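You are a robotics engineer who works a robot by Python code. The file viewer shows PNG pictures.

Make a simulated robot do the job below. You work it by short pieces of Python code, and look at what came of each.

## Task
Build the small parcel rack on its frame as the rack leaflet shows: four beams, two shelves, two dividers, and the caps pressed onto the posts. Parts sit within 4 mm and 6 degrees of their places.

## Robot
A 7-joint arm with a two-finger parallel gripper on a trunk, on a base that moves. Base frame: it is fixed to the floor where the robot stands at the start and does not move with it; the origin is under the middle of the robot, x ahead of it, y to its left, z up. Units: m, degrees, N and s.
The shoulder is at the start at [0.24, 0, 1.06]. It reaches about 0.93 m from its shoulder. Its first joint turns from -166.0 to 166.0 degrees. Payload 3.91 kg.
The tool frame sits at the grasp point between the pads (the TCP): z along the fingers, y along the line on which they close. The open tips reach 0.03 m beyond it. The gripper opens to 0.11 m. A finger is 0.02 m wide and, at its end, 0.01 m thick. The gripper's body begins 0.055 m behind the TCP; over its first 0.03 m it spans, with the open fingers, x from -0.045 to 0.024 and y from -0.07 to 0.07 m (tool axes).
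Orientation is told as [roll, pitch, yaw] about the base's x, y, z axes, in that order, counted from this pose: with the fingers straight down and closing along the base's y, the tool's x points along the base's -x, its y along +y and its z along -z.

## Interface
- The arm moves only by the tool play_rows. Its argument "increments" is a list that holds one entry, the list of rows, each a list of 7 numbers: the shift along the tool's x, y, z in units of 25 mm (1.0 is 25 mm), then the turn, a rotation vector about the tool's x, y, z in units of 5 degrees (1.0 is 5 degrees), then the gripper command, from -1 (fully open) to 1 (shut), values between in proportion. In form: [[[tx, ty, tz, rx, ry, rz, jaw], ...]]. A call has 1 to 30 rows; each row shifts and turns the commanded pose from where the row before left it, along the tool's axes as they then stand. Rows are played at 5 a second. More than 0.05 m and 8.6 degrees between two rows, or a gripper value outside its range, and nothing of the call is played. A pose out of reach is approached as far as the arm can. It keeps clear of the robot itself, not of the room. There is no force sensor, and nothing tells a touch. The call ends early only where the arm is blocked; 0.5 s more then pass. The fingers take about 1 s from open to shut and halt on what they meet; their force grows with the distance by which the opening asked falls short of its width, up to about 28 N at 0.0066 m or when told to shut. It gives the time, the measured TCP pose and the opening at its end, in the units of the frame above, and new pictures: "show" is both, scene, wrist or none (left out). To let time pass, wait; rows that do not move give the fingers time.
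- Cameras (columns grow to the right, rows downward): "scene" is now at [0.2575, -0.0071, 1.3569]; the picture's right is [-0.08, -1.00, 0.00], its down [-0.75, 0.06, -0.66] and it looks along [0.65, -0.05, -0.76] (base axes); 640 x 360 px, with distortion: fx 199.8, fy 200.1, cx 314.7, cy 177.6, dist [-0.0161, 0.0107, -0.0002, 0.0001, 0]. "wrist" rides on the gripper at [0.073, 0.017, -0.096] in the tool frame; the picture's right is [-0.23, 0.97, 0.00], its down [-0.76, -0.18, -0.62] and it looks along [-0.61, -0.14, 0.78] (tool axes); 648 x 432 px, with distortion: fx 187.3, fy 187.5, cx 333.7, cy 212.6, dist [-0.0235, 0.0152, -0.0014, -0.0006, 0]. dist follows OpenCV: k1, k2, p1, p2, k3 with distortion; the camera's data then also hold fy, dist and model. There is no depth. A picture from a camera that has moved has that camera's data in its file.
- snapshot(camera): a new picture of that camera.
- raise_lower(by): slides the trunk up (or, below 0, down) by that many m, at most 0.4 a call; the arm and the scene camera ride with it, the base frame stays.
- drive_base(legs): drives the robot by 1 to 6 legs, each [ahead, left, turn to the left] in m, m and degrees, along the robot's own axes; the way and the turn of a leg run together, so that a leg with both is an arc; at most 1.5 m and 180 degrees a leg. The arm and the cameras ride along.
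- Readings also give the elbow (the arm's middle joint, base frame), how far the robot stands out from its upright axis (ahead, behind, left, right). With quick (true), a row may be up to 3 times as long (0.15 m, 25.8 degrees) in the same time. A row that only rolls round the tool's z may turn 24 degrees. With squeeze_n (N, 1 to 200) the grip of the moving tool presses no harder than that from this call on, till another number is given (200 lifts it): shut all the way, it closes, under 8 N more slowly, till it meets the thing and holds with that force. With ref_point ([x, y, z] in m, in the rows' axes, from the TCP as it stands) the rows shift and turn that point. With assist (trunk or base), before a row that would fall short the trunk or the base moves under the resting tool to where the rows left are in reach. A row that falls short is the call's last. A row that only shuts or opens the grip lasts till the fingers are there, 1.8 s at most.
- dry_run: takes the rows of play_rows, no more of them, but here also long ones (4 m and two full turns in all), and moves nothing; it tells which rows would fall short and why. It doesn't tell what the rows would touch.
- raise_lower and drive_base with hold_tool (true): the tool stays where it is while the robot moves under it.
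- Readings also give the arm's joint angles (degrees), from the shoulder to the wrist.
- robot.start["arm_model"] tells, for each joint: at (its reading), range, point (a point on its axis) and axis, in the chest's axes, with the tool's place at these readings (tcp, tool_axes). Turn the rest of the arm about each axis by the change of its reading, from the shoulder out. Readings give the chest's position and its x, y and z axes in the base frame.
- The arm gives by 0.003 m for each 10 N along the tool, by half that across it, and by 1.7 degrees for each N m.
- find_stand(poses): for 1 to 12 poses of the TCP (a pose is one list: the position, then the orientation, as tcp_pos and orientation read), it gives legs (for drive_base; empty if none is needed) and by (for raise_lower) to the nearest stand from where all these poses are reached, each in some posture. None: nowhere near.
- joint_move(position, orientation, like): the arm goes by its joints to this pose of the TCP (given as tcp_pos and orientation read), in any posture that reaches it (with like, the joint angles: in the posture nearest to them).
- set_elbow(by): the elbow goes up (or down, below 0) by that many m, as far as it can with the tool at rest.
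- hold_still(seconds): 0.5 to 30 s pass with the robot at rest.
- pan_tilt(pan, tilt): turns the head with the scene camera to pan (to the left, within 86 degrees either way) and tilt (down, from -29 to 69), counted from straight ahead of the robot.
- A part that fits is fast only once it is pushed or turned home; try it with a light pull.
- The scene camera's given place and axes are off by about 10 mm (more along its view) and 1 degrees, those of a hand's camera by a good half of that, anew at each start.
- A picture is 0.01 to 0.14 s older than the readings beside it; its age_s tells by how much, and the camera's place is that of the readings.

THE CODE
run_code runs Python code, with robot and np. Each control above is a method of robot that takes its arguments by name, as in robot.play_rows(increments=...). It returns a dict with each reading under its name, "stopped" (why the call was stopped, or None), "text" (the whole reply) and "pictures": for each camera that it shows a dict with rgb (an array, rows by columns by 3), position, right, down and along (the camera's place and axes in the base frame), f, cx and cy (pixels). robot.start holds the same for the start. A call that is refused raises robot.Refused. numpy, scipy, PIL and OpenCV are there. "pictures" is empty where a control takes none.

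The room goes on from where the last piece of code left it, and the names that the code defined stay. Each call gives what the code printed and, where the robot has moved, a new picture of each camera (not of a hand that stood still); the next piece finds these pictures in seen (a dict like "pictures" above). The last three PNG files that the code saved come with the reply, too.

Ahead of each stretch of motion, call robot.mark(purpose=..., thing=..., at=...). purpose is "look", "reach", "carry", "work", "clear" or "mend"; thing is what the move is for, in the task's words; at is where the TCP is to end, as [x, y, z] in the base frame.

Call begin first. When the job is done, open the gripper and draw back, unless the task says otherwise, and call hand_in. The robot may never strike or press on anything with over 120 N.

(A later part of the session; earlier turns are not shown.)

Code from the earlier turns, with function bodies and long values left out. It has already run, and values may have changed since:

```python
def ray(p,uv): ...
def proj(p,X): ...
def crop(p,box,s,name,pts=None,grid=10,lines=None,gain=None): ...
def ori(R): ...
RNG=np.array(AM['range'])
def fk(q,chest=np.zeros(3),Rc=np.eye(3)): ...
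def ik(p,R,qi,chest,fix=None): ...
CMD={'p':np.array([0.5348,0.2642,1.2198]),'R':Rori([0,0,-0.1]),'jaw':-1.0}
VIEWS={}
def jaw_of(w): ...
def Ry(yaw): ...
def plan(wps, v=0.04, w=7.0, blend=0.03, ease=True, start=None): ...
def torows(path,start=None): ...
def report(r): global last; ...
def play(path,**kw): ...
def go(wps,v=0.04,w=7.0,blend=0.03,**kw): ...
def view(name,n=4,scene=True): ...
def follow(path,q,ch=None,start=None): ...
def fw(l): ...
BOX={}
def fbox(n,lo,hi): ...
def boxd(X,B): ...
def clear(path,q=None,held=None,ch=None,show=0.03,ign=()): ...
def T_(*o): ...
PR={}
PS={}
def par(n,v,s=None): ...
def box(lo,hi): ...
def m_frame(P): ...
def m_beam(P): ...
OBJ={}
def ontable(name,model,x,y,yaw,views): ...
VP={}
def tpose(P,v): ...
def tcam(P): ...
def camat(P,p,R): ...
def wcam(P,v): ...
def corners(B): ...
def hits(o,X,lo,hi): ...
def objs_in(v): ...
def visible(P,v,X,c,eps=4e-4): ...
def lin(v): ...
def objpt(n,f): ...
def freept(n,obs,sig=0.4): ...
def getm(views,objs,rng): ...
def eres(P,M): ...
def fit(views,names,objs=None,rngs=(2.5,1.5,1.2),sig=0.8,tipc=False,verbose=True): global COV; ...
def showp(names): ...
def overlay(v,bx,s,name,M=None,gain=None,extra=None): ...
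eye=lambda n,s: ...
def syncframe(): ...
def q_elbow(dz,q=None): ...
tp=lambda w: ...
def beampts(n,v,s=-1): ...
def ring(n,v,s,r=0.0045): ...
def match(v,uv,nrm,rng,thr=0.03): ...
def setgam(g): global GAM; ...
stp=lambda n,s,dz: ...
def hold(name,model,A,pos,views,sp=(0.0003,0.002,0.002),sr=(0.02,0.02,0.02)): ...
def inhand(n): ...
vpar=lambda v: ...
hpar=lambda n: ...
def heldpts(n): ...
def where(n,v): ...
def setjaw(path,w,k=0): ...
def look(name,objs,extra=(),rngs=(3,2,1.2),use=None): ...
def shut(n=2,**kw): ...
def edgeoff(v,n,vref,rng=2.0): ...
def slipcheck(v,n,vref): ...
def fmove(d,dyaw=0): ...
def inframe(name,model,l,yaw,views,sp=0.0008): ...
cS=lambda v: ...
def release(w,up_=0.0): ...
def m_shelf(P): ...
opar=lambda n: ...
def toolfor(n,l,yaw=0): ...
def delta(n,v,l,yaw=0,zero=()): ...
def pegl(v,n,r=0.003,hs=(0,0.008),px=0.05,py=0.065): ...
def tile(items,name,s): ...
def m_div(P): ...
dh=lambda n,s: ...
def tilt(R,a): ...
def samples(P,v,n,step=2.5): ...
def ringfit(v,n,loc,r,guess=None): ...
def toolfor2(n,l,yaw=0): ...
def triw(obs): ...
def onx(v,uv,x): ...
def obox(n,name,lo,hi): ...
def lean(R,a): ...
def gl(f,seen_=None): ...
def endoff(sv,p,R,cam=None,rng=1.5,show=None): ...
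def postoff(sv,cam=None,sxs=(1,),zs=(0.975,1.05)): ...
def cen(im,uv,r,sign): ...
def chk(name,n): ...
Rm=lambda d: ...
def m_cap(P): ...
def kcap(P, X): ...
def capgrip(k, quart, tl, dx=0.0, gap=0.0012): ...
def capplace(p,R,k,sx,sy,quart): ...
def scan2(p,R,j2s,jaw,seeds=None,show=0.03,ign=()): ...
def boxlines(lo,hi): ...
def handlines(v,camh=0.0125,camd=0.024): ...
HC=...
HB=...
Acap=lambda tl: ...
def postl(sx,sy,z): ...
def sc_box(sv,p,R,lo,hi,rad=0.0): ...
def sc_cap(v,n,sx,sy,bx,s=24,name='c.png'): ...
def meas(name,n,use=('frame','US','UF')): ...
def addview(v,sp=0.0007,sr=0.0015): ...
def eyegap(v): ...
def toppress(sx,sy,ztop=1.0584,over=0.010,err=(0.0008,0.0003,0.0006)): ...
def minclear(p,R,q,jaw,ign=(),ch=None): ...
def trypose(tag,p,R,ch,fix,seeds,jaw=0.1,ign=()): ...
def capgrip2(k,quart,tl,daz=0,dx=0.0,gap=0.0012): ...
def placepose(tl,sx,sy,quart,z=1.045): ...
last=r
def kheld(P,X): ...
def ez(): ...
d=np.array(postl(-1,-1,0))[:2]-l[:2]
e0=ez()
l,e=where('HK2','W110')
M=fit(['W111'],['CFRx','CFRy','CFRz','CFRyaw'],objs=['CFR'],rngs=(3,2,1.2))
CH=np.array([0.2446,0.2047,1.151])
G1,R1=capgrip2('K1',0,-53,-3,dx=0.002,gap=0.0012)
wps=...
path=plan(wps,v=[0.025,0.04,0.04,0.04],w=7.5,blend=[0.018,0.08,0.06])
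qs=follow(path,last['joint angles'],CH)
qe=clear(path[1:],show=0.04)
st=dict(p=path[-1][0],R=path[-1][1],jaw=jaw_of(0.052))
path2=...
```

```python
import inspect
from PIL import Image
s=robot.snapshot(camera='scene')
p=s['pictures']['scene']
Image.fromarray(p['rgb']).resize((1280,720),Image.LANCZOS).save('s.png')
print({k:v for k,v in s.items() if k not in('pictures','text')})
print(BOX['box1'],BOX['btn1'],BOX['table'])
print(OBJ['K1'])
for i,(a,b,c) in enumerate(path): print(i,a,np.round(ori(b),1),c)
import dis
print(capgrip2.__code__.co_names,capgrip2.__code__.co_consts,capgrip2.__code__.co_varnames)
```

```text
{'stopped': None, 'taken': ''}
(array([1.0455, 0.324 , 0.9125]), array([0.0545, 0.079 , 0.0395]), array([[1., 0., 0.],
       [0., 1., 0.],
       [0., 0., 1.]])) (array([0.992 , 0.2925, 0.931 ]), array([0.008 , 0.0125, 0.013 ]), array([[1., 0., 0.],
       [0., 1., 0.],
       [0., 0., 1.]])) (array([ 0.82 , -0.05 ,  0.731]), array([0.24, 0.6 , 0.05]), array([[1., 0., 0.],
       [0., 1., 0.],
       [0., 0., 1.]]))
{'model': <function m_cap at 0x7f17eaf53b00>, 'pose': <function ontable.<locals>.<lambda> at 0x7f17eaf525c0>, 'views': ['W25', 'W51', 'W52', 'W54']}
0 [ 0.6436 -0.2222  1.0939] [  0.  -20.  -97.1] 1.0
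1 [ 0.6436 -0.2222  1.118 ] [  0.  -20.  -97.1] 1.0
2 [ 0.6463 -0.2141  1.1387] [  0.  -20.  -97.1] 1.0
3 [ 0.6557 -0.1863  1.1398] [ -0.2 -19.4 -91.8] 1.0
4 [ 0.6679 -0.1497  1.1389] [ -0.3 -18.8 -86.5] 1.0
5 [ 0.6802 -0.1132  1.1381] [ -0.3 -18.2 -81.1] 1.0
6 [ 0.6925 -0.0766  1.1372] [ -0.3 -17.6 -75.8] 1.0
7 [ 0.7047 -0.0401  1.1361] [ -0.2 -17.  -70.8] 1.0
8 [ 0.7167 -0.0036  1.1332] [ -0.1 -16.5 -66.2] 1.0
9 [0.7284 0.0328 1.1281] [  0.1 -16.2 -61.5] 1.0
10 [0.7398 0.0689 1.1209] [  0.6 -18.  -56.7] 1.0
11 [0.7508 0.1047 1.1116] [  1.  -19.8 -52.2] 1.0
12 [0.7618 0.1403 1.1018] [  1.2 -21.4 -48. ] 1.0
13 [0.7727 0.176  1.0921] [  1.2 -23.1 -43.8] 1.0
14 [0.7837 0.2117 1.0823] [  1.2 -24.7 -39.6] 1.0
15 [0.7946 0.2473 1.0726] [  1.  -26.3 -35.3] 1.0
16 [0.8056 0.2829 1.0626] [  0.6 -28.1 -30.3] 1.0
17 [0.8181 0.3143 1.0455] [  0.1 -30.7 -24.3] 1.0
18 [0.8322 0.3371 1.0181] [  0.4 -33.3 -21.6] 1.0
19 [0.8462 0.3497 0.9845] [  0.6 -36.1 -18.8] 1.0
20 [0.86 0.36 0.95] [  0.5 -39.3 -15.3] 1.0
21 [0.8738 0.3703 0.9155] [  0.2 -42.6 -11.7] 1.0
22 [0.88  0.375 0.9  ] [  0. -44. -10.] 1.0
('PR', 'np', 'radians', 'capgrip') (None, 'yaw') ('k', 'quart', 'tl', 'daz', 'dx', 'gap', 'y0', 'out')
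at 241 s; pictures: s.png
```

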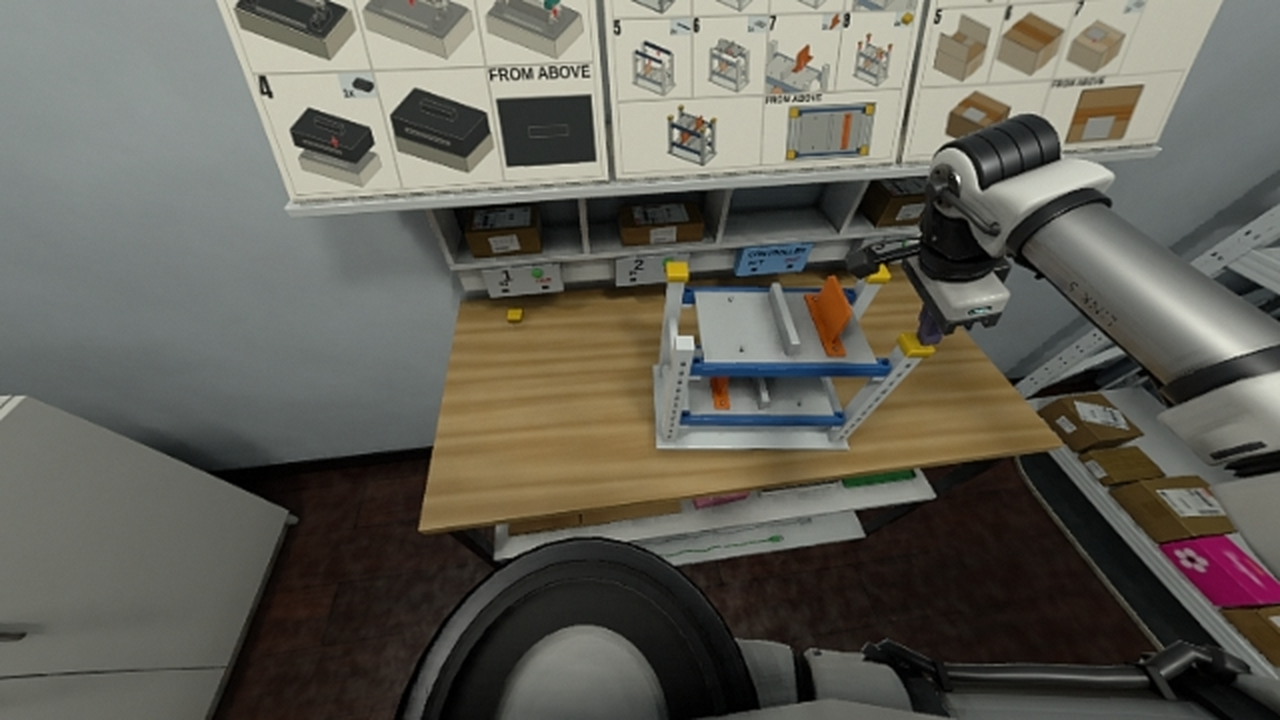

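```python
pp=setjaw(path,0.052,k=5)
print([round(c,2) for a,b,c in pp])
qs=clear(pp,show=0.035)
d=robot.dry_run(increments=[torows(pp)]); print(d['text'][:500])
```

```text
[1.0, 1.0, 1.0, 1.0, 1.0, 0.05, 0.05, 0.05, 0.05, 0.05, 0.05, 0.05, 0.05, 0.05, 0.05, 0.05, 0.05, 0.05, 0.05, 0.05, 0.05, 0.05, 0.05]
23 rows; q end [  26.  100. -113.  114. -135.   76.  -69.] elbow [0.6795 0.0762 1.1977] limit margins [60. 12. 34. 21. 29. 14. 88.]
    [('fing', 'capFR', 2, 0), ('fing', 'postFR', 6, 0), ('fing', 'divU', 29, 4)]
every row is in reach
at 241 s; pictures: scene, wrist
```

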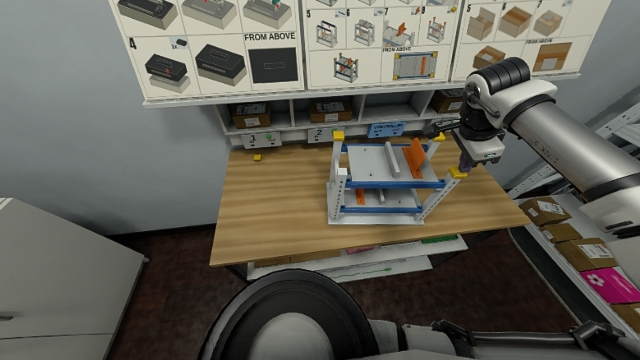

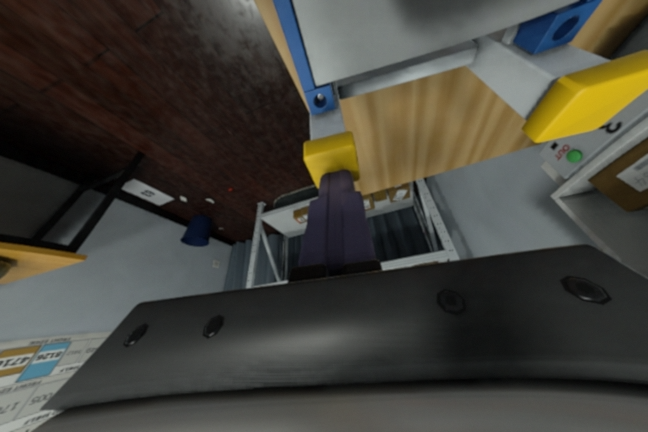

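```python
robot.mark(purpose='clear',thing='cap',at=[0.646,-0.214,1.139])
play(pp[:3])
robot.mark(purpose='reach',thing='cap',at=[float(v) for v in G1])
play(pp[3:])
print(last['joint angles'],last['elbow'])
v=view('112')
Image.fromarray(v['rgb'] if 'rgb' in v else v['img']).save('w.png') if isinstance(v,dict) and ('rgb' in v or 'img' in v) else print(type(v), v.keys() if isinstance(v,dict) else v)
```

```text
t 242.2 tcp [0.6461, -0.2147, 1.1391] [0.3, -19.9, -97.0] grip 0.0001 err mm [-0.2 -0.6  0.4] deg [ 0.06 -0.29  0.19] stopped None
   q [103.2, 108.2, -76.8, 103.5, -88.9, 100.8, -82.8] elbow [0.2983, -0.1354, 1.2697] chest [0.2439, 0.2049, 1.1489]
t 246.6 tcp [0.8806, 0.3767, 0.9004] [-0.1, -44.2, -10.0] grip 0.0518 err mm [0.6 1.7 0.4] deg [-0.11 -0.18 -0.07] stopped None
   q [25.8, 99.0, -111.8, 113.7, -135.5, 77.1, -69.4] elbow [0.6809, 0.0739, 1.1898] chest [0.2469, 0.2042, 1.1476]
[25.8, 99.0, -111.8, 113.7, -135.5, 77.1, -69.4] [0.6809, 0.0739, 1.1898]
at 247 s; pictures: scene, wrist, w.png
```

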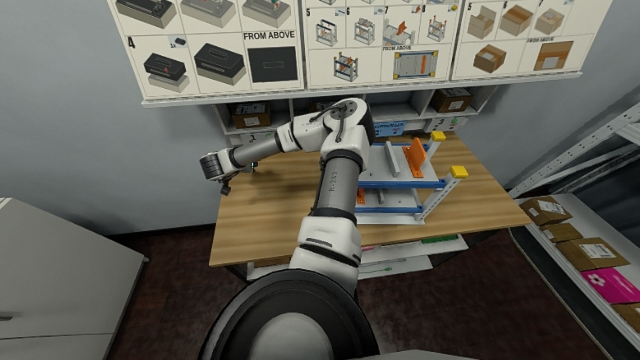

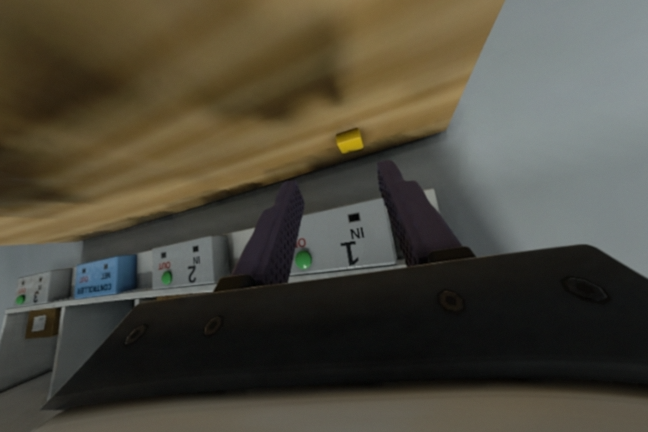

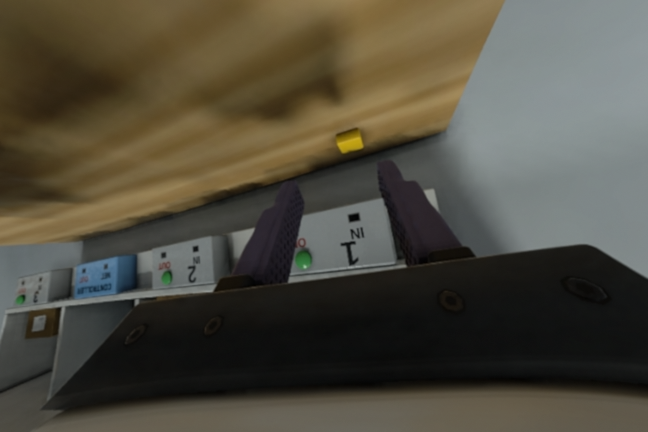

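```python
print(v.keys())
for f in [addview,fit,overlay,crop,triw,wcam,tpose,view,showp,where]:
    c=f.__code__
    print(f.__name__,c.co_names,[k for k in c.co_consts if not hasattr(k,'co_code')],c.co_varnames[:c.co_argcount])
print({k:PR[k] for k in PR if k.startswith('K1')})
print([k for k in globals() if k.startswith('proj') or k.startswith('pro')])
```

```text
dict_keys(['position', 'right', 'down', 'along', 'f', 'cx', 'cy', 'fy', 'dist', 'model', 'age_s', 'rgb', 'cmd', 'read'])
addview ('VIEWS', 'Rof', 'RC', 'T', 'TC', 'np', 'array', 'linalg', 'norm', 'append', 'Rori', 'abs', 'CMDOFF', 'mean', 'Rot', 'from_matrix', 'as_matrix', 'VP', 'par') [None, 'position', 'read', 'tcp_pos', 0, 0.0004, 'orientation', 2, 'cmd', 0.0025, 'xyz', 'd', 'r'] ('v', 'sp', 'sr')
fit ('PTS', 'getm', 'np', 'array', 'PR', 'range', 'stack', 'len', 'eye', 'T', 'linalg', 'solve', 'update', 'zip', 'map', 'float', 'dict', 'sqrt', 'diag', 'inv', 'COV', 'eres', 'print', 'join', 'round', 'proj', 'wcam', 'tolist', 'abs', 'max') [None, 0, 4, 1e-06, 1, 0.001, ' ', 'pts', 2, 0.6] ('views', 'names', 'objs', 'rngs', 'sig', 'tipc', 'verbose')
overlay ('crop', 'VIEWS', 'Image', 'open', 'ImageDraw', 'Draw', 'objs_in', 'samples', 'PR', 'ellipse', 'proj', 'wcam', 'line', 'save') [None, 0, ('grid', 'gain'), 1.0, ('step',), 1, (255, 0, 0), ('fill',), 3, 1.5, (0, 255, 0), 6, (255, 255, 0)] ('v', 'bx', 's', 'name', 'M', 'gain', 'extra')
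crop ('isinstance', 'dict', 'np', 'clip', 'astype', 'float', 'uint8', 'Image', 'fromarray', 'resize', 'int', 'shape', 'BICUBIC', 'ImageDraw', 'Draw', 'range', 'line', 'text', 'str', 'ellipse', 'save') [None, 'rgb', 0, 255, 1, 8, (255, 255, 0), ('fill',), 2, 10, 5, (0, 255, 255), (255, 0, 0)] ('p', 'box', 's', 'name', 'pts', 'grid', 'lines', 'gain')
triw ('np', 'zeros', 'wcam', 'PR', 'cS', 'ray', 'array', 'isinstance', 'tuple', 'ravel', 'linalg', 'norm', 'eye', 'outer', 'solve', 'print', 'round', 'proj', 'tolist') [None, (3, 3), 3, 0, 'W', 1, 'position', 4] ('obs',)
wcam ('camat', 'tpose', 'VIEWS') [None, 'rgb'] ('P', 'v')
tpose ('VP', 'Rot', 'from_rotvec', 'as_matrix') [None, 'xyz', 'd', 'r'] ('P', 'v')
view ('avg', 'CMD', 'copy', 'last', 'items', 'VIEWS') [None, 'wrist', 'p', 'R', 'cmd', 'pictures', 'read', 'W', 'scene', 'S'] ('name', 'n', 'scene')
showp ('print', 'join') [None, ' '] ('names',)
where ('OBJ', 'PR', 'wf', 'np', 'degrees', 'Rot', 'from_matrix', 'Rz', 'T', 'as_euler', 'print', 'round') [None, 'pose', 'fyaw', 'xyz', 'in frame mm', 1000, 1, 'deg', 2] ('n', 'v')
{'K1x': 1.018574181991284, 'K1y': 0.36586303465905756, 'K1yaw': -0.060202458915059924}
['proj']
at 247 s; pictures: none, as the robot has not moved
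```

```python
addview('W112'); OBJ['K1']['views'].append('W112')
print(vpar('W112'))
fit(['W112'],['K1x','K1y','K1yaw'],objs=['K1'],rngs=(4,2.5,1.5))
showp(['K1x','K1y','K1yaw'])
overlay('W112',(325,115,375,165),16,'a.png')
cw=wcam(PR,'W112')
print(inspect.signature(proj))
c,h,_=BOX['box1']
cor=np.array([[c[0]-h[0],c[1]+sy*h[1],c[2]+sz*h[2]] for sy in(-1,1) for sz in(-1,1)]+[[c[0]+h[0],c[1]+sy*h[1],c[2]-h[2]] for sy in(-1,1)])
uv=proj(cw,cor); print(np.c_[cor,uv])
crop(VIEWS['W112'],(260,160,450,290),6,'b.png',pts=uv,gain=1.6)
```

```text
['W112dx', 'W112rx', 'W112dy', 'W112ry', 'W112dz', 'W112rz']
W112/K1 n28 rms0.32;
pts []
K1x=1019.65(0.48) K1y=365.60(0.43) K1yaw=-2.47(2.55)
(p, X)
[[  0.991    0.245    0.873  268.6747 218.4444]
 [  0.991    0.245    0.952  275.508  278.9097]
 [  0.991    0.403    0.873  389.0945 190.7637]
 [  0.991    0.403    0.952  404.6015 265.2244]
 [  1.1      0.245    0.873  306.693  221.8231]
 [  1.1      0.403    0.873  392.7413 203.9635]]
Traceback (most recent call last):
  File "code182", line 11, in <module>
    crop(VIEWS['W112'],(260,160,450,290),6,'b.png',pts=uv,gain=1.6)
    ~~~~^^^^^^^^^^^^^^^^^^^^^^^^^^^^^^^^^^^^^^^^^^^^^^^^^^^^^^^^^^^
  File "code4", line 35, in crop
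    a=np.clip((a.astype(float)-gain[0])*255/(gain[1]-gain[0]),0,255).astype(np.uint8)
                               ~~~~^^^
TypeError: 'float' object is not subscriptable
at 247 s; pictures: a.png
```

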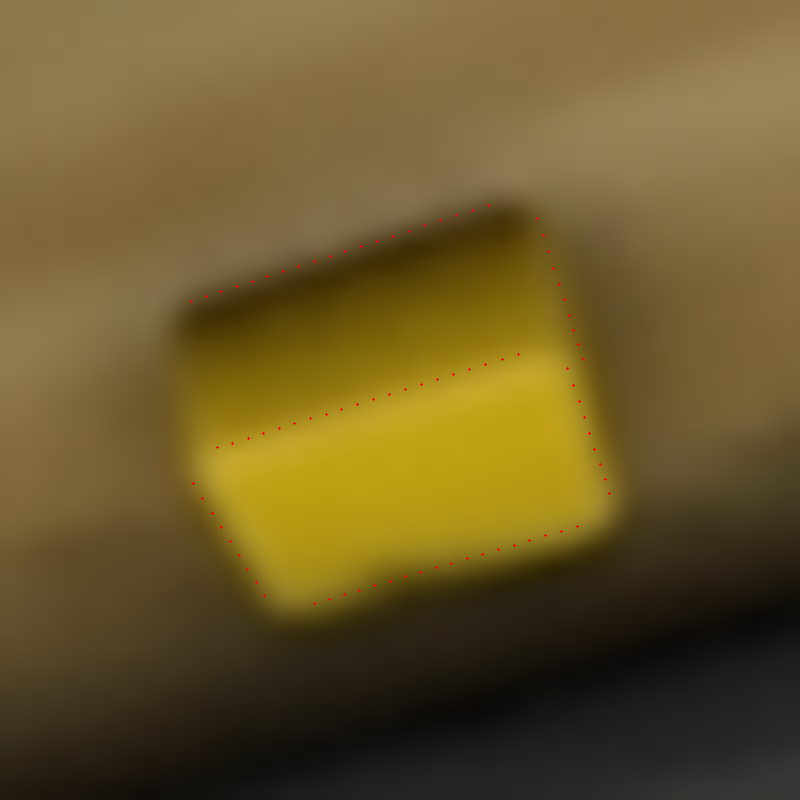

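```python
crop(VIEWS['W112'],(260,160,450,290),6,'b.png',pts=uv,gain=(0,150))
print([k for k in VIEWS if k.startswith('W')][-70:])
# which wrist views see the box-1 lower-left corner
for k in VIEWS:
    if k.startswith('W') and k in VP:
        cw_=wcam(PR,k)
        u=proj(cw_,cor[[0,2]])
        d=cor[2]-np.array(cw_['position'])
        if d@np.array(cw_['along'])>0.02 and 0<u[1,0]<648 and 0<u[1,1]<260 and np.linalg.norm(d)<0.45: print(k,np.round(cw_['position'],3),u.round(1).tolist())
```

```text
['W43', 'W44', 'W45', 'W46', 'W47', 'W48', 'W49', 'W50', 'W51', 'W52', 'W53', 'W54', 'W55', 'W56', 'W57', 'W58', 'W59', 'W60', 'W61', 'W62', 'W63', 'W64', 'W65', 'W66', 'W67', 'W68', 'W69', 'W70', 'W71', 'W72', 'W73', 'W74', 'W75', 'W76', 'W77', 'W78', 'W79', 'W80', 'W81', 'W82', 'W83', 'W84', 'W85', 'W86', 'W87', 'W88', 'W89', 'W90', 'W91', 'W92', 'W93', 'W94', 'W95', 'W96', 'W97', 'W98', 'W99', 'W100', 'W101', 'W102', 'W103', 'W104', 'W105', 'W106', 'W107', 'W108', 'W109', 'W110', 'W111', 'W112']
W112 [0.784 0.406 0.916] [[268.7, 218.4], [389.1, 190.8]]
at 247 s; pictures: b.png
```

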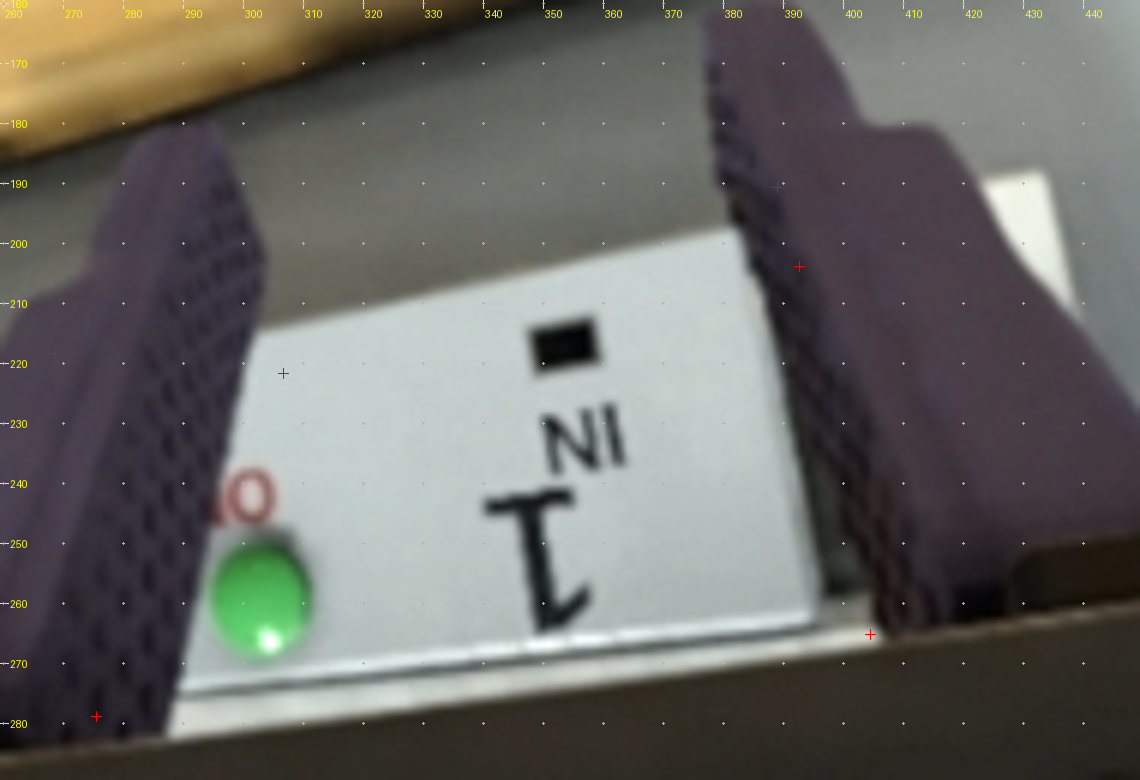

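```python
c=triw.__code__
dis.dis(triw) if False else None
print([ (k,np.round(VIEWS[k]['position'],3).tolist()) for k in VIEWS if k.startswith('S')][-12:])
crop(VIEWS['S111'],(230,125,300,170),16,'a.png',grid=5)
# intersect rays with planes x = const
for u in [(382.5,197.5),(395.5,263.5),(302,214.5),(353.5,217),(303,259)]:
    d=np.ravel(ray(cw,np.array([u])))
    o=np.array(cw['position'])
    print(u,[np.round(o+d*(X-o[0])/d[0],4).tolist() for X in (0.985,0.992,1.0)])
```

```text
[('S101', [0.359, 0.195, 1.442]), ('S102', [0.359, 0.195, 1.442]), ('S103', [0.359, 0.195, 1.442]), ('S104', [0.357, 0.195, 1.443]), ('S105', [0.359, 0.195, 1.442]), ('S106', [0.359, 0.195, 1.442]), ('S107', [0.359, 0.195, 1.442]), ('S108', [0.359, 0.195, 1.442]), ('S109', [0.359, 0.195, 1.442]), ('S110', [0.359, 0.195, 1.442]), ('S111', [0.358, 0.196, 1.443]), ('S112', [0.359, 0.195, 1.441])]
(382.5, 197.5) [[0.985, 0.3951, 0.8797], [0.992, 0.3948, 0.8784], [1.0, 0.3944, 0.877]]
(395.5, 263.5) [[0.985, 0.3948, 0.9483], [0.992, 0.3945, 0.9494], [1.0, 0.394, 0.9507]]
(302, 214.5) [[0.985, 0.2985, 0.8787], [0.992, 0.2948, 0.8774], [1.0, 0.2905, 0.8759]]
(353.5, 217) [[0.985, 0.3607, 0.894], [0.992, 0.3592, 0.8932], [1.0, 0.3574, 0.8923]]
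(303, 259) [[0.985, 0.2917, 0.9314], [0.992, 0.2878, 0.9319], [1.0, 0.2832, 0.9325]]
at 247 s; pictures: a.png
```

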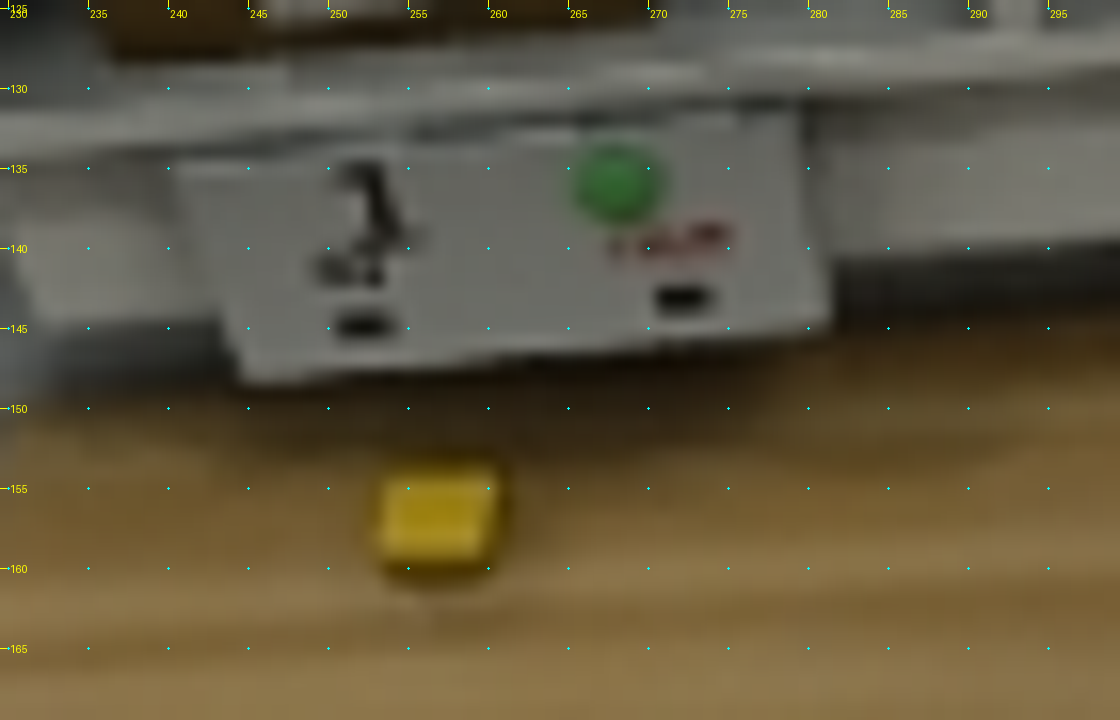

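```python
try:
    triw([('W112',(382.5,197.5)),('S111',(244.3,148.5))])
    triw([('W112',(353.5,217)),('S111',(252.2,144.9))])
    triw([('W112',(303,259)),('S111',(268.2,136.1))])
    triw([('W112',(349,141)),('S111',(256.8,156.4))])
except Exception as e:
    print('err',e)
print(np.round(HB.min(0),4),np.round(HB.max(0),4),HB.shape); print(np.round(HC.min(0),4),np.round(HC.max(0),4),HC.shape)
for z in np.unique(HB[:,2].round(3)):
    m=np.abs(HB[:,2]-z)<6e-4
    print(z,HB[m,0].min().round(4),HB[m,0].max().round(4),HB[m,1].max().round(4))
```

```text
[0.9836 0.3957 0.8802] [[0.5, 0.1], [0.1, 0.0]]
[0.9859 0.361  0.8941] [[0.4, 0.2], [0.1, 0.1]]
[0.9874 0.2907 0.9317] [[0.3, 0.1], [0.1, 0.1]]
[1.0231 0.3665 0.7881] [[1.5, 1.0], [0.4, 0.4]]
[-0.046 -0.056 -0.105] [ 0.025  0.056 -0.055] (638, 3)
[ 0.03    0.     -0.1255] [ 0.1026  0.0362 -0.0876] (404, 3)
-0.105 -0.046 0.025 0.056
-0.098 -0.046 0.025 0.056
-0.091 -0.025 0.025 0.056
-0.09 -0.046 -0.024 0.022
-0.084 -0.025 0.025 0.056
-0.083 -0.046 0.025 0.056
-0.076 -0.046 0.025 0.056
-0.069 -0.025 0.025 0.056
-0.068 -0.046 -0.024 0.022
-0.062 -0.025 0.025 0.056
-0.061 -0.046 -0.024 0.022
-0.055 -0.025 0.025 0.056
at 247 s; pictures: none, as the robot has not moved
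```

```python
BOX['box1']=(np.array([(0.9845+1.1)/2,(0.245+0.398)/2,(0.879+0.952)/2]),np.array([(1.1-0.9845)/2,(0.398-0.245)/2,(0.952-0.879)/2]),np.eye(3))
BOX['btn1']=(np.array([0.985,0.291,0.9317]),np.array([0.008,0.0125,0.013]),np.eye(3))
PR['K1x']=1.0193; PR['K1y']=0.3657; PR['K1yaw']=np.radians(-3.3)
for tl in(-52,-54,-56):
  for daz in(0,):
    for dx in(0.002,0.005,0.008):
        G,Rg=capgrip2('K1',0,tl,daz,dx=dx,gap=0.0012)
        Xb=G+HB@Rg.T; Xc=G+HC@Rg.T
        print(tl,daz,dx,G.round(4),'body-box1 %.1f'%(1000*np.min(boxd(Xb,BOX['box1']))),'cam-table %.1f'%(1000*(Xc[:,2].min()-PR['ztab'])))
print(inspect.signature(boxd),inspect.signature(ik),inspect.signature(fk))
print(np.round(RNG,0))
```

```text
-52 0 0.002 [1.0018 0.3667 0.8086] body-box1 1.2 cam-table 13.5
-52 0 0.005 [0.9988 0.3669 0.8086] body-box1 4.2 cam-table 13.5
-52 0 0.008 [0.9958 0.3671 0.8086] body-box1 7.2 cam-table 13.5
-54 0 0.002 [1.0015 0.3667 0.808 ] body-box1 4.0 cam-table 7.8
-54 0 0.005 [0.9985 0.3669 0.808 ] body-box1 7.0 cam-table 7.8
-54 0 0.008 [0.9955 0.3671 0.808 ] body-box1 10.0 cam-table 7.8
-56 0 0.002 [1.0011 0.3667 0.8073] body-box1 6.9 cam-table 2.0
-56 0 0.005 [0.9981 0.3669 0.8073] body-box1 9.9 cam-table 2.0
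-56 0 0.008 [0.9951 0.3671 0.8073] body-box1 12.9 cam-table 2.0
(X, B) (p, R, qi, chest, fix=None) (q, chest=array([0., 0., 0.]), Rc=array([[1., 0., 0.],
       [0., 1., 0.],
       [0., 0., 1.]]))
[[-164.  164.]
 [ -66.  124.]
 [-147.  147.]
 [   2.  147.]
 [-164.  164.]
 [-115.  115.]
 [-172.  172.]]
at 247 s; pictures: none, as the robot has not moved
```

```python
G1,R1=capgrip2('K1',0,-53.5,0,dx=0.007,gap=0.0012)
print(G1,ori(R1))
CH=np.array([0.2469,0.2042,1.1476]) if False else CH
print(CH)
for dz in (0.05,0.08,0.11):
    qe=q_elbow(dz)
    print('dz',dz,np.round(qe))
    p2=plan([(G1+[-0.045,0.003,0.012],R1),(G1+[-0.008,0.0005,0.002],R1),(G1,R1)],v=0.03)
    qs=clear(p2,q=qe,show=0.05)
```

```text
[0.9966 0.367  0.8081] [  0.  -53.5  -3.3]
[0.2446 0.2047 1.151 ]
dz 0.05 [  22.  108. -119.  114. -131.   70.  -62.]
7 rows; q end [  17.   94. -130.   89. -152.   55.  -63.] elbow [0.698  0.128  1.1561] limit margins [142.  18.  17.  35.  11.  46. 109.]
    [('fing', 'table', 1, 6), ('body', 'box1', 8, 6), ('cam', 'table', 9, 6), ('wrist', 'box1', 35, 6), ('body', 'rail', 36, 6), ('fing', 'box1', 37, 6), ('elbow', 'postFL', 39, 6), ('body', 'table', 40, 6), ('fing', 'rail', 46, 6)]
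dz 0.08 [  18.  113. -125.  114. -129.   65.  -58.]
7 rows; q end [  13.   98. -135.   89. -150.   53.  -58.] elbow [0.7006 0.1461 1.176 ] limit margins [146.  13.  12.  35.  13.  51. 114.]
    [('fing', 'table', 1, 6), ('body', 'box1', 8, 6), ('cam', 'table', 9, 6), ('wrist', 'box1', 35, 6), ('body', 'rail', 36, 6), ('fing', 'box1', 37, 6), ('body', 'table', 40, 6), ('fing', 'rail', 46, 6)]
dz 0.11 [  13.  119. -131.  114. -126.   59.  -53.]
7 rows; q end [   9.  102. -141.   89. -149.   50.  -52.] elbow [0.7017 0.169  1.1961] limit margins [151.   7.   6.  35.  14.  56. 120.]
    [('fing', 'table', 1, 6), ('body', 'box1', 8, 6), ('cam', 'table', 9, 6), ('wrist', 'box1', 35, 6), ('body', 'rail', 36, 6), ('fing', 'box1', 37, 6), ('body', 'table', 40, 6), ('fing', 'rail', 46, 6)]
at 247 s; pictures: none, as the robot has not moved
```

```python
qe=q_elbow(0.07)
p2=plan([(G1+[-0.045,0.003,0.012],R1),(G1+[-0.008,0.0005,0.002],R1),(G1,R1)],v=0.03)
qg=follow(p2,qe)[-1]; print(np.round(qg))
hK=R1.T@(np.array([PR['K1x'],PR['K1y'],PR['ztab']])-G1); print(hK)
fy=np.degrees(PR['fyaw'])
RT=tilt(Ry(fy+90),-53.5)
PT=fw(postl(-1,1,1.054))-RT@hK; print(PT,ori(RT))
st=dict(p=G1.copy(),R=R1.copy(),jaw=1.0)
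capp=hK+np.array([[a,b,c] for a in(-.0157,0,.0157) for b in(-.0157,0,.0157) for c in(0,0.013)])@R1
def TR(yaw,tl=-53.5): return tilt(Ry(yaw),tl)
wps=[(G1+[-0.006,0,0.004],R1),(G1+[-0.07,0.003,0.025],R1),(np.array([0.84,0.37,0.93]),TR(0,-48)),(np.array([0.77,0.32,1.07]),TR(20,-42)),(np.array([0.70,0.19,1.13]),TR(55,-45)),(PT+[0,0.01,0.04],RT),(PT+[0,0,0.02],RT)]
p3=plan(wps,start=st)
BOX['capFL_']=BOX['capFR']; del BOX['capFL_']
qs=clear(p3,q=qg,held=capp,show=0.05) if False else None
qs=follow(p3,qg,start=st)
for (a,b,c),q in zip(p3,qs): print(a.round(3),np.round(ori(b)),np.round(q),fk(q,CH)[2][3].round(3))
```

```text
[  14.   97. -133.   89. -151.   54.  -60.]
[0.0082 0.     0.0344]
[0.6783 0.0518 1.0811] [  0.     -53.5     82.9155]
[0.977 0.368 0.816] [  0. -53.  -3.] [  16.   98. -133.   94. -151.   57.  -58.] [0.698 0.133 1.179]
[0.941 0.369 0.829] [  0. -53.  -3.] [  17.  101. -132.  102. -152.   61.  -56.] [0.694 0.124 1.195]
[0.91  0.37  0.851] [ -0. -53.  -3.] [  19.  104. -130.  110. -150.   64.  -55.] [0.689 0.115 1.218]
[0.885 0.37  0.88 ] [ -0. -51.  -2.] [  21.  109. -128.  116. -146.   65.  -56.] [0.679 0.106 1.247]
[0.859 0.37  0.908] [ -0. -49.  -1.] [  23.  113. -125.  122. -142.   65.  -57.] [0.667 0.098 1.276]
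[0.837 0.366 0.939] [ -0. -48.   1.] [  26.  119. -121.  127. -138.   63.  -58.] [0.649 0.088 1.308]
[0.819 0.355 0.971] [ -0. -46.   6.] [  32.  125. -117.  132. -135.   57.  -63.] [0.618 0.068 1.345]
[0.803 0.344 1.004] [ -0. -45.  11.] [  40.  132. -112.  136. -130.   48.  -68.] [0.578 0.054 1.383]
[0.787 0.332 1.036] [ -0. -43.  15.] [  48.  140. -106.  138. -125.   38.  -74.] [0.529 0.049 1.421]
[0.77  0.316 1.066] [  0. -42.  20.] [  60.  149.  -99.  140. -117.   24.  -82.] [0.469 0.06  1.458]
[0.757 0.295 1.082] [  0. -43.  27.] [  73.  154.  -93.  142. -117.   12.  -89.] [0.424 0.062 1.474]
[0.743 0.27  1.093] [  0. -43.  33.] [  87.  158.  -88.  143. -120.   -2.  -95.] [0.386 0.074 1.486]
[0.73  0.245 1.104] [  0. -44.  40.] [ 100.  161.  -84.  142. -126.  -15.  -98.] [0.359 0.085 1.492]
[0.716 0.221 1.116] [  0. -44.  47.] [ 109.  161.  -82.  141. -134.  -26. -100.] [0.341 0.084 1.492]
[0.705 0.197 1.125] [  0. -45.  53.] [ 112.  159.  -84.  138. -140.  -35. -103.] [0.331 0.077 1.489]
[0.696 0.168 1.128] [  0. -46.  60.] [ 110.  156.  -92.  134. -146.  -44. -107.] [0.329 0.056 1.48 ]
[0.691 0.138 1.126] [  1. -48.  66.] [ 105.  152. -100.  130. -153.  -51. -110.] [0.332 0.026 1.465]
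[0.686 0.109 1.124] [  1. -50.  72.] [ 102.  147. -106.  124. -159.  -58. -112.] [ 0.336 -0.003  1.447]
[0.682 0.084 1.122] [  0. -52.  79.] [  99.  142. -109.  119. -164.  -65. -115.] [ 0.342 -0.028  1.428]
[0.679 0.061 1.116] [  0. -53.  83.] [  97.  139. -112.  115. -168.  -70. -117.] [ 0.347 -0.046  1.412]
[0.678 0.052 1.101] [  0. -53.  83.] [  96.  137. -114.  114. -170.  -70. -117.] [ 0.349 -0.055  1.403]
at 247 s; pictures: none, as the robot has not moved
```

```python
qn=np.array(last['joint angles'])
CH0=CH.copy()
def sim(dzt,dze,wps,verbose=False):
    ch=CH0+[0,0,dzt]
    q=q_elbow(dze) if dze else qn.copy()
    if dzt:
        # trunk slides under the held tool
        for t in np.linspace(0,dzt,6)[1:]:
            q=follow([(CMD['p'],CMD['R'],0)],q,ch=CH0+[0,0,t])[-1]
    print('--- trunk',dzt,'elbow',dze,np.round(q))
    clear(p2,q=q,ch=ch,show=0.05)
    qg=follow(p2,q,ch=ch)[-1]
    p3=plan(wps,start=st)
    qs=follow(p3,qg,ch=ch,start=st)
    A=np.array(qs); print('min',A.min(0).round(),'max',A.max(0).round(),'end',A[-1].round(),len(p3))
    if verbose:
        for (a,b,c),q in zip(p3,qs): print(a.round(3),np.round(ori(b)),np.round(q),fk(q,ch)[2][3].round(3))
    return p3,qg
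wpsb=[(G1+[-0.006,0,0.004],R1),(G1+[-0.07,0.003,0.025],R1),(np.array([0.85,0.36,0.90]),TR(0,-38)),(np.array([0.77,0.30,1.05]),TR(15,-15)),(np.array([0.71,0.18,1.12]),TR(50,-15)),(PT+[0,0.01,0.04],RT),(PT+[0,0,0.02],RT)]
for dzt,dze in((0,0.04),(0.08,0),(0.14,0),(0.1,-0.0001)):
    sim(dzt,dze,wpsb,verbose=(dzt==0.08))
```

```text
--- trunk 0 elbow 0.04 [  23.  106. -118.  114. -132.   72.  -64.]
7 rows; q end [  18.   93. -128.   89. -153.   56.  -65.] elbow [0.6969 0.1227 1.1495] limit margins [141.  19.  19.  35.  10.  45. 107.]
    [('fing', 'table', 1, 6), ('body', 'box1', 8, 6), ('cam', 'table', 9, 6), ('elbow', 'postFL', 31, 6), ('wrist', 'box1', 35, 6), ('body', 'rail', 36, 6), ('fing', 'box1', 37, 6), ('body', 'table', 40, 6), ('fing', 'rail', 46, 6), ('upper', 'postFL', 46, 6), ('fore', 'postFL', 46, 6)]
min [  19.   75. -128.   94. -154.   52. -239.] max [ 98. 127. -67. 129. -45.  90. -61.] end [  98.   75.  -69.  114.  -46.   90. -239.] 23
--- trunk 0.08 elbow 0 [  24.   91. -119.  109. -144.   74.  -65.]
7 rows; q end [  17.   81. -127.   80. -162.   55.  -66.] elbow [0.6895 0.1294 1.1525] limit margins [141.  34.  20.  40.   1.  42. 106.]
    [('fing', 'table', 1, 6), ('body', 'box1', 8, 6), ('cam', 'table', 9, 6), ('wrist', 'box1', 35, 6), ('elbow', 'postFL', 36, 6), ('body', 'rail', 36, 6), ('fing', 'box1', 37, 6), ('body', 'table', 40, 6), ('fing', 'rail', 46, 6)]
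min [  19.   76. -127.   85. -163.   55. -249.] max [102. 119. -81. 134. -48.  83. -63.] end [ 102.   76.  -82.  115.  -49.   83. -249.] 23
[0.976 0.368 0.817] [  0. -53.  -3.] [  19.   82. -127.   85. -162.   58.  -65.] [0.689 0.119 1.16 ]
[0.939 0.369 0.83 ] [  0. -53.  -3.] [  21.   84. -127.   94. -163.   64.  -63.] [0.687 0.104 1.171]
[0.907 0.367 0.85 ] [ -0. -50.  -2.] [  24.   87. -126.  102. -159.   66.  -64.] [0.685 0.088 1.192]
[0.878 0.364 0.876] [ -0. -44.  -1.] [  26.   92. -124.  110. -150.   65.  -68.] [0.68  0.07  1.223]
[0.85  0.357 0.904] [ -0. -39.  -0.] [  29.   97. -121.  116. -142.   65.  -71.] [0.673 0.054 1.254]
[0.833 0.347 0.933] [ -1. -33.   4.] [  33.  102. -119.  120. -132.   61.  -79.] [0.66  0.038 1.29 ]
[0.815 0.334 0.966] [ -1. -28.   7.] [  37.  108. -115.  124. -121.   57.  -87.] [0.641 0.022 1.328]
[0.797 0.32  0.999] [ -1. -23.  10.] [  41.  113. -111.  126. -108.   55.  -98.] [0.618 0.008 1.362]
[0.779 0.307 1.032] [ -0. -18.  13.] [  46.  117. -106.  127.  -94.   55. -110.] [ 0.594 -0.005  1.388]
[0.764 0.287 1.056] [ -0. -15.  19.] [  52.  119. -101.  129.  -86.   55. -123.] [ 0.566 -0.026  1.401]
[0.751 0.263 1.072] [ -0. -15.  26.] [  60.  119.  -97.  131.  -82.   55. -135.] [ 0.534 -0.051  1.403]
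[0.739 0.239 1.086] [  0. -15.  33.] [  67.  118.  -93.  133.  -79.   56. -147.] [ 0.503 -0.073  1.4  ]
[0.728 0.215 1.1  ] [  0. -15.  40.] [  73.  117.  -89.  133.  -75.   58. -160.] [ 0.471 -0.093  1.393]
[0.716 0.192 1.112] [  0. -15.  47.] [  79.  114.  -86.  134.  -71.   61. -173.] [ 0.442 -0.109  1.382]
[0.709 0.173 1.118] [  1. -18.  52.] [  84.  110.  -83.  134.  -69.   63. -184.] [ 0.413 -0.126  1.36 ]
[0.703 0.155 1.12 ] [  2. -23.  56.] [  89.  105.  -82.  133.  -66.   63. -194.] [ 0.383 -0.142  1.328]
[0.699 0.138 1.12 ] [  3. -28.  60.] [  94.   99.  -82.  132.  -64.   65. -205.] [ 0.358 -0.151  1.293]
[0.694 0.122 1.121] [  3. -34.  64.] [  97.   94.  -81.  130.  -61.   67. -215.] [ 0.338 -0.156  1.259]
[0.69  0.105 1.121] [  3. -39.  69.] [  99.   88.  -81.  127.  -57.   71. -225.] [ 0.323 -0.156  1.227]
[0.686 0.09  1.121] [  3. -45.  74.] [ 100.   84.  -81.  123.  -53.   75. -234.] [ 0.314 -0.154  1.199]
[0.683 0.08  1.12 ] [  1. -50.  79.] [ 101.   80.  -81.  120.  -50.   78. -241.] [ 0.313 -0.151  1.174]
[0.679 0.061 1.116] [  0. -53.  83.] [ 101.   77.  -81.  116.  -48.   83. -247.] [ 0.309 -0.148  1.158]
[0.678 0.052 1.101] [  0. -53.  83.] [ 102.   76.  -82.  115.  -49.   83. -249.] [ 0.305 -0.146  1.151]
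--- trunk 0.14 elbow 0 [  22.   85. -124.  103. -150.   72.  -63.]
7 rows; q end [  13.   74. -129.   70. -166.   51.  -62.] elbow [0.6822 0.1532 1.172 ] limit margins [143.  40.  17.  46.  -4.  45. 109.]
    [('fing', 'table', 1, 6), ('body', 'box1', 8, 6), ('cam', 'table', 9, 6), ('wrist', 'box1', 35, 6), ('body', 'rail', 36, 6), ('fing', 'box1', 37, 6), ('body', 'table', 40, 6), ('fing', 'rail', 46, 6)]
min [  15.   76. -130.   76. -168.   44. -259.] max [103. 123. -93. 135. -47.  75. -59.] end [ 103.   81.  -95.  114.  -48.   75. -259.] 23
--- trunk 0.1 elbow -0.0001 [  23.   89. -121.  107. -146.   74.  -65.]
7 rows; q end [  16.   79. -128.   77. -163.   54.  -65.] elbow [0.6878 0.1367 1.1592] limit margins [141.  36.  19.  42.  -1.  43. 107.]
    [('fing', 'table', 1, 6), ('body', 'box1', 8, 6), ('cam', 'table', 9, 6), ('wrist', 'box1', 35, 6), ('body', 'rail', 36, 6), ('fing', 'box1', 37, 6), ('body', 'table', 40, 6), ('elbow', 'postFL', 45, 6), ('fing', 'rail', 46, 6)]
min [  17.   78. -128.   82. -165.   52. -252.] max [103. 120. -85. 134. -48.  80. -62.] end [ 103.   78.  -87.  115.  -49.   80. -252.] 23
at 247 s; pictures: none, as the robot has not moved
```

```python
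RT=tilt(Ry(fy),-53.5); PT=fw(postl(-1,1,1.054))-RT@hK; print(PT,ori(RT))
print({k:round(PR[k],4) for k in PR if k.startswith('p') or k.startswith('cap') or k.startswith('k')})
def simc(dze,back,left=0,dzt=0,verbose=False):
    q=q_elbow(dze); ch=CH0.copy()
    qg=follow(p2,q)[-1]
    pa=plan([(G1+[-0.006,0,0.004],R1),(G1+[-0.06,0.003,0.025],R1),(np.array([0.90,0.37,0.87]),R1)],start=st)
    qa=follow(pa,qg,start=st)[-1]
    sh=np.array([-back,left,dzt]); ch=CH0+sh
    s2=dict(p=pa[-1][0]+sh,R=R1,jaw=1.0)
    pb=plan([(np.array([PT[0]+0.01,0.28,1.05]),R1),(PT+[0,0.08,0.04],RT),(PT+[0,0.005,0.025],RT),(PT+[0,0,0.015],RT)],start=s2)
    qs=follow(pb,qa,ch=ch,start=s2); A=np.array(qs)
    print(dze,back,left,dzt,'qa',np.round(qa),'min',A.min(0).round(),'max',A.max(0).round(),'end',A[-1].round(),'elb',fk(A[-1],ch)[2][3].round(3))
    # top press
    s3=dict(p=pb[-1][0],R=RT,jaw=1.0)
    Rp=tilt(Ry(fy),-20)
    pc=plan([(fw(postl(-1,1,1.054))+[-0.007,0,0.045],Rp)],start=s3)
    print('      press',np.round(follow(pc,A[-1],ch=ch,start=s3)[-1]))
for dze in(0.04,0.06):
    for back,left,dzt in((0.12,0,0),(0.2,0,0),(0.25,0,0),(0.2,0.1,0),(0.2,-0.1,0),(0,0,0.2)):
        simc(dze,back,left,dzt)
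```

```text
[0.6585 0.0772 1.0811] [  0.     -53.5     -7.0845]
{}
0.04 0.12 0 0 qa [  23.  102. -124.  113. -151.   70.  -60.] min [  25.  104. -123.  116. -150.   38.  -87.] max [  98.  135.  -83.  145. -123.   71.  -59.] end [  98.  130.  -88.  142. -130.   38.  -87.] elb [ 0.222 -0.075  1.381]
      press [  84.  136.  -93.  120.  -62.   51. -140.]
0.04 0.2 0 0 qa [  23.  102. -124.  113. -151.   70.  -60.] min [  25.  104. -123.  115. -150.   34.  -86.] max [  82.  137.  -96.  132. -123.   69.  -60.] end [  82.  133. -100.  129. -129.   34.  -86.] elb [ 0.217 -0.056  1.391]
      press [  68.  133. -103.  105.  -61.   54. -143.]
0.04 0.25 0 0 qa [  23.  102. -124.  113. -151.   70.  -60.] min [  25.  104. -123.  115. -149.   33.  -89.] max [  73.  135. -103.  122. -121.   69.  -61.] end [  73.  132. -106.  120. -125.   33.  -89.] elb [ 0.208 -0.046  1.385]
      press [  60.  129. -107.   94.  -62.   57. -146.]
0.04 0.2 0.1 0 qa [  23.  102. -124.  113. -151.   70.  -60.] min [  26.  104. -124.  115. -150.   15.  -83.] max [  86.  144. -105.  131. -130.   69.  -60.] end [  86.  139. -111.  122. -135.   15.  -83.] elb [0.194 0.063 1.415]
      press [  15.  153. -194.   97. -159.  -40.  -33.]
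0.04 0.2 -0.1 0 qa [  23.  102. -124.  113. -151.   70.  -60.] min [  24.  104. -123.  115. -149.   53.  -82.] max [  69.  130.  -92.  132. -120.   71.  -60.] end [  69.  127.  -94.  132. -126.   53.  -82.] elb [ 0.28  -0.153  1.365]
      press [  60.  126.  -95.  108.  -73.   64. -125.]
0.04 0 0 0.2 qa [  23.  102. -124.  113. -151.   70.  -60.] min [  24.   99. -154.  117. -200.   65.  -58.] max [  67.  127. -125.  161. -152.   97.  -36.] end [  67.  126. -154.  155. -200.   65.  -36.] elb [ 0.479 -0.076  1.535]
      press [  45.  148. -159.  143. -164.   13.  -38.]
0.06 0.12 0 0 qa [  21.  105. -127.  113. -150.   68.  -56.] min [  23.  107. -126.  116. -149.   32.  -78.] max [  98.  144.  -84.  145. -126.   69.  -56.] end [  98.  137.  -91.  142. -134.   32.  -78.] elb [ 0.226 -0.042  1.415]
      press [  62.  164. -130.  120.  -18.   31. -175.]
0.06 0.2 0 0 qa [  21.  105. -127.  113. -150.   68.  -56.] min [  23.  108. -126.  115. -148.   29.  -77.] max [  80.  144. -101.  132. -125.   67.  -57.] end [  80.  140. -104.  129. -133.   29.  -77.] elb [ 0.221 -0.026  1.419]
      press [  66.  139. -110.  105.  -54.   49. -147.]
0.06 0.25 0 0 qa [  21.  105. -127.  113. -150.   68.  -56.] min [  23.  107. -126.  115. -148.   28.  -81.] max [  70.  142. -109.  122. -122.   67.  -57.] end [  70.  138. -111.  120. -128.   28.  -81.] elb [ 0.211 -0.02   1.409]
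      press [  58.  133. -113.   94.  -56.   53. -149.]
0.06 0.2 0.1 0 qa [  21.  105. -127.  113. -150.   68.  -56.] min [  23.  107. -127.  115. -149.   13.  -73.] max [  84.  149. -110.  131. -137.   67.  -56.] end [  84.  142. -115.  122. -143.   13.  -73.] elb [0.2   0.077 1.427]
      press [  19.  154. -189.   97. -163.  -39.  -30.]
0.06 0.2 -0.1 0 qa [  21.  105. -127.  113. -150.   68.  -56.] min [  22.  107. -126.  115. -148.   47.  -77.] max [  68.  137.  -96.  132. -119.   68.  -57.] end [  68.  134.  -98.  132. -126.   47.  -76.] elb [ 0.274 -0.126  1.398]
      press [  59.  131.  -99.  108.  -68.   59. -127.]
0.06 0 0 0.2 qa [  21.  105. -127.  113. -150.   68.  -56.] min [  22.  102. -158.  117. -201.   66.  -54.] max [  63.  129. -128.  161. -151.   97.  -32.] end [  63.  127. -158.  155. -201.   66.  -32.] elb [ 0.497 -0.061  1.543]
      press [  43.  149. -162.  143. -170.   12.  -32.]
at 247 s; pictures: none, as the robot has not moved
```

```python
def dr(pth):
    d=robot.dry_run(increments=[torows(pth)])
    print({k:(v if k!='text' else v[:400]) for k,v in d.items() if k!='pictures'})
for back,left in((0.2,0),(0.2,-0.1),(0.12,0),(0,0)):
    sh=np.array([back,-left,0])
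    pth=plan([(np.array([0.90,0.37,0.87]),R1),(np.array([PT[0]+0.01,0.28,1.05])+sh,R1),(PT+sh+[0,0.08,0.04],RT),(PT+sh+[0,0.005,0.025],RT),(PT+sh+[0,0,-0.012],RT)])
    print(back,left,len(pth)); dr(pth)
    print(np.round(follow(pth,qn)[-1]))
print(robot.start['arm_model'])
```

```text
0.2 0 14
{'stopped': None, 'text': 'every row is in reach', 'every row is in reach': ''}
[  82.  117.  -96.  130. -131.   46.  -95.]
0.2 -0.1 13
{'stopped': None, 'text': 'every row is in reach', 'every row is in reach': ''}
[  68.  113.  -93.  133. -132.   63.  -88.]
0.12 0 15
{'stopped': None, 'text': 'every row is in reach', 'every row is in reach': ''}
[  95.  113.  -89.  143. -132.   50.  -97.]
0 0 16
{'stopped': None, 'text': 'would fall short: row 7, 8, 9, 10, 11, 12, 13, 14, 15 (row 7: joint 4 at its end (1 is at the shoulder); short by 0.019 m and 0.0 degrees; the last pose is in reach with the trunk moved by -0.2 m; with assist the robot looks for a place from which the rows are in reach)', 'would fall short': 'row 7, 8, 9, 10, 11, 12, 13, 14, 15 (row 7: joint 4 at its end (1 is at the shoulder); short by 0.019 m and 0.0 degrees; the last pose is in reach with the trunk moved by -0.2 m; with assist the robot looks for a place from which the rows are in reach)'}
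[ 117.   94.  -78.  161. -124.   60. -115.]
{'at': [8.81, 105.57, -52.31, 119.01, -55.68, 112.64, -57.38], 'range': [[-164.0, 164.0], [-66.0, 124.0], [-147.0, 147.0], [2.0, 147.0], [-164.0, 164.0], [-115.0, 115.0], [-172.0, 172.0]], 'point': [[0.1, 0.0, 0.1], [0.1, 0.0, 0.0], [0.2028, -0.0159, 0.029], [0.4412, -0.0246, 0.1174], [0.4126, 0.0742, 0.1801], [0.2908, 0.2645, 0.2744], [0.2908, 0.2645, 0.2044]], 'axis': [[0.0, 0.0, -1.0], [-0.1531, -0.9882, 0.0], [0.9519, -0.1475, 0.2685], [-0.3035, -0.5717, 0.7622], [-0.4975, 0.7774, 0.3849], [-0.8423, -0.539, -0.0001], [0.0001, 0.0001, -1.0]], 'slides': [False, False, False, False, False, False, False], 'tcp': [0.2908, 0.2645, 0.0694], 'tool_axes': [[-1.0, 0.0, -0.0001], [0.0, 1.0, 0.0001], [0.0001, 0.0001, -1.0]]}
at 247 s; pictures: scene, wrist
```

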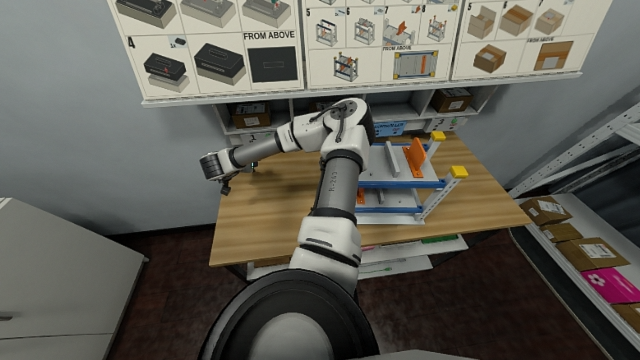

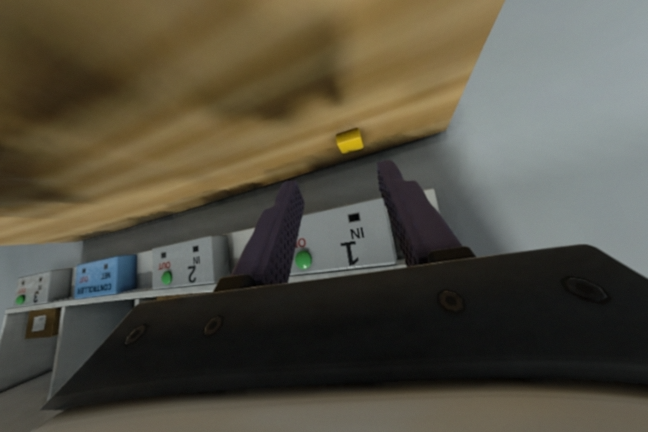

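```python
robot.mark(purpose='reach',thing='cap',at=[float(v) for v in G1])
r=robot.set_elbow(by=0.05); report(r)
p2=plan([(G1+[-0.055,0.003,0.016],R1),(G1+[-0.022,0.001,0.006],R1)],v=0.03)
qs=clear(p2,show=0.05)
print(CMD['p'],len(p2))
```

```text
t 247.4 tcp [0.8797, 0.3761, 0.9006] [0.0, -44.2, -10.1] grip 0.0518 err mm [-0.3  1.1  0.6] deg [-0.03 -0.2  -0.1 ] stopped None
   q [22.0, 107.2, -118.6, 113.8, -131.5, 70.5, -62.8] elbow [0.6807, 0.0987, 1.2364] chest [0.246, 0.2049, 1.1465]
6 rows; q end [  18.   95. -129.   94. -153.   59.  -62.] elbow [0.6959 0.1193 1.1622] limit margins [142.  18.  18.  35.  11.  46. 110.]
    [('fing', 'table', 7, 5), ('cam', 'table', 15, 5), ('body', 'box1', 30, 5), ('elbow', 'postFL', 42, 5), ('fing', 'box1', 45, 5), ('body', 'table', 46, 5)]
[0.88  0.375 0.9  ] 6
at 247 s; pictures: scene, wrist
```

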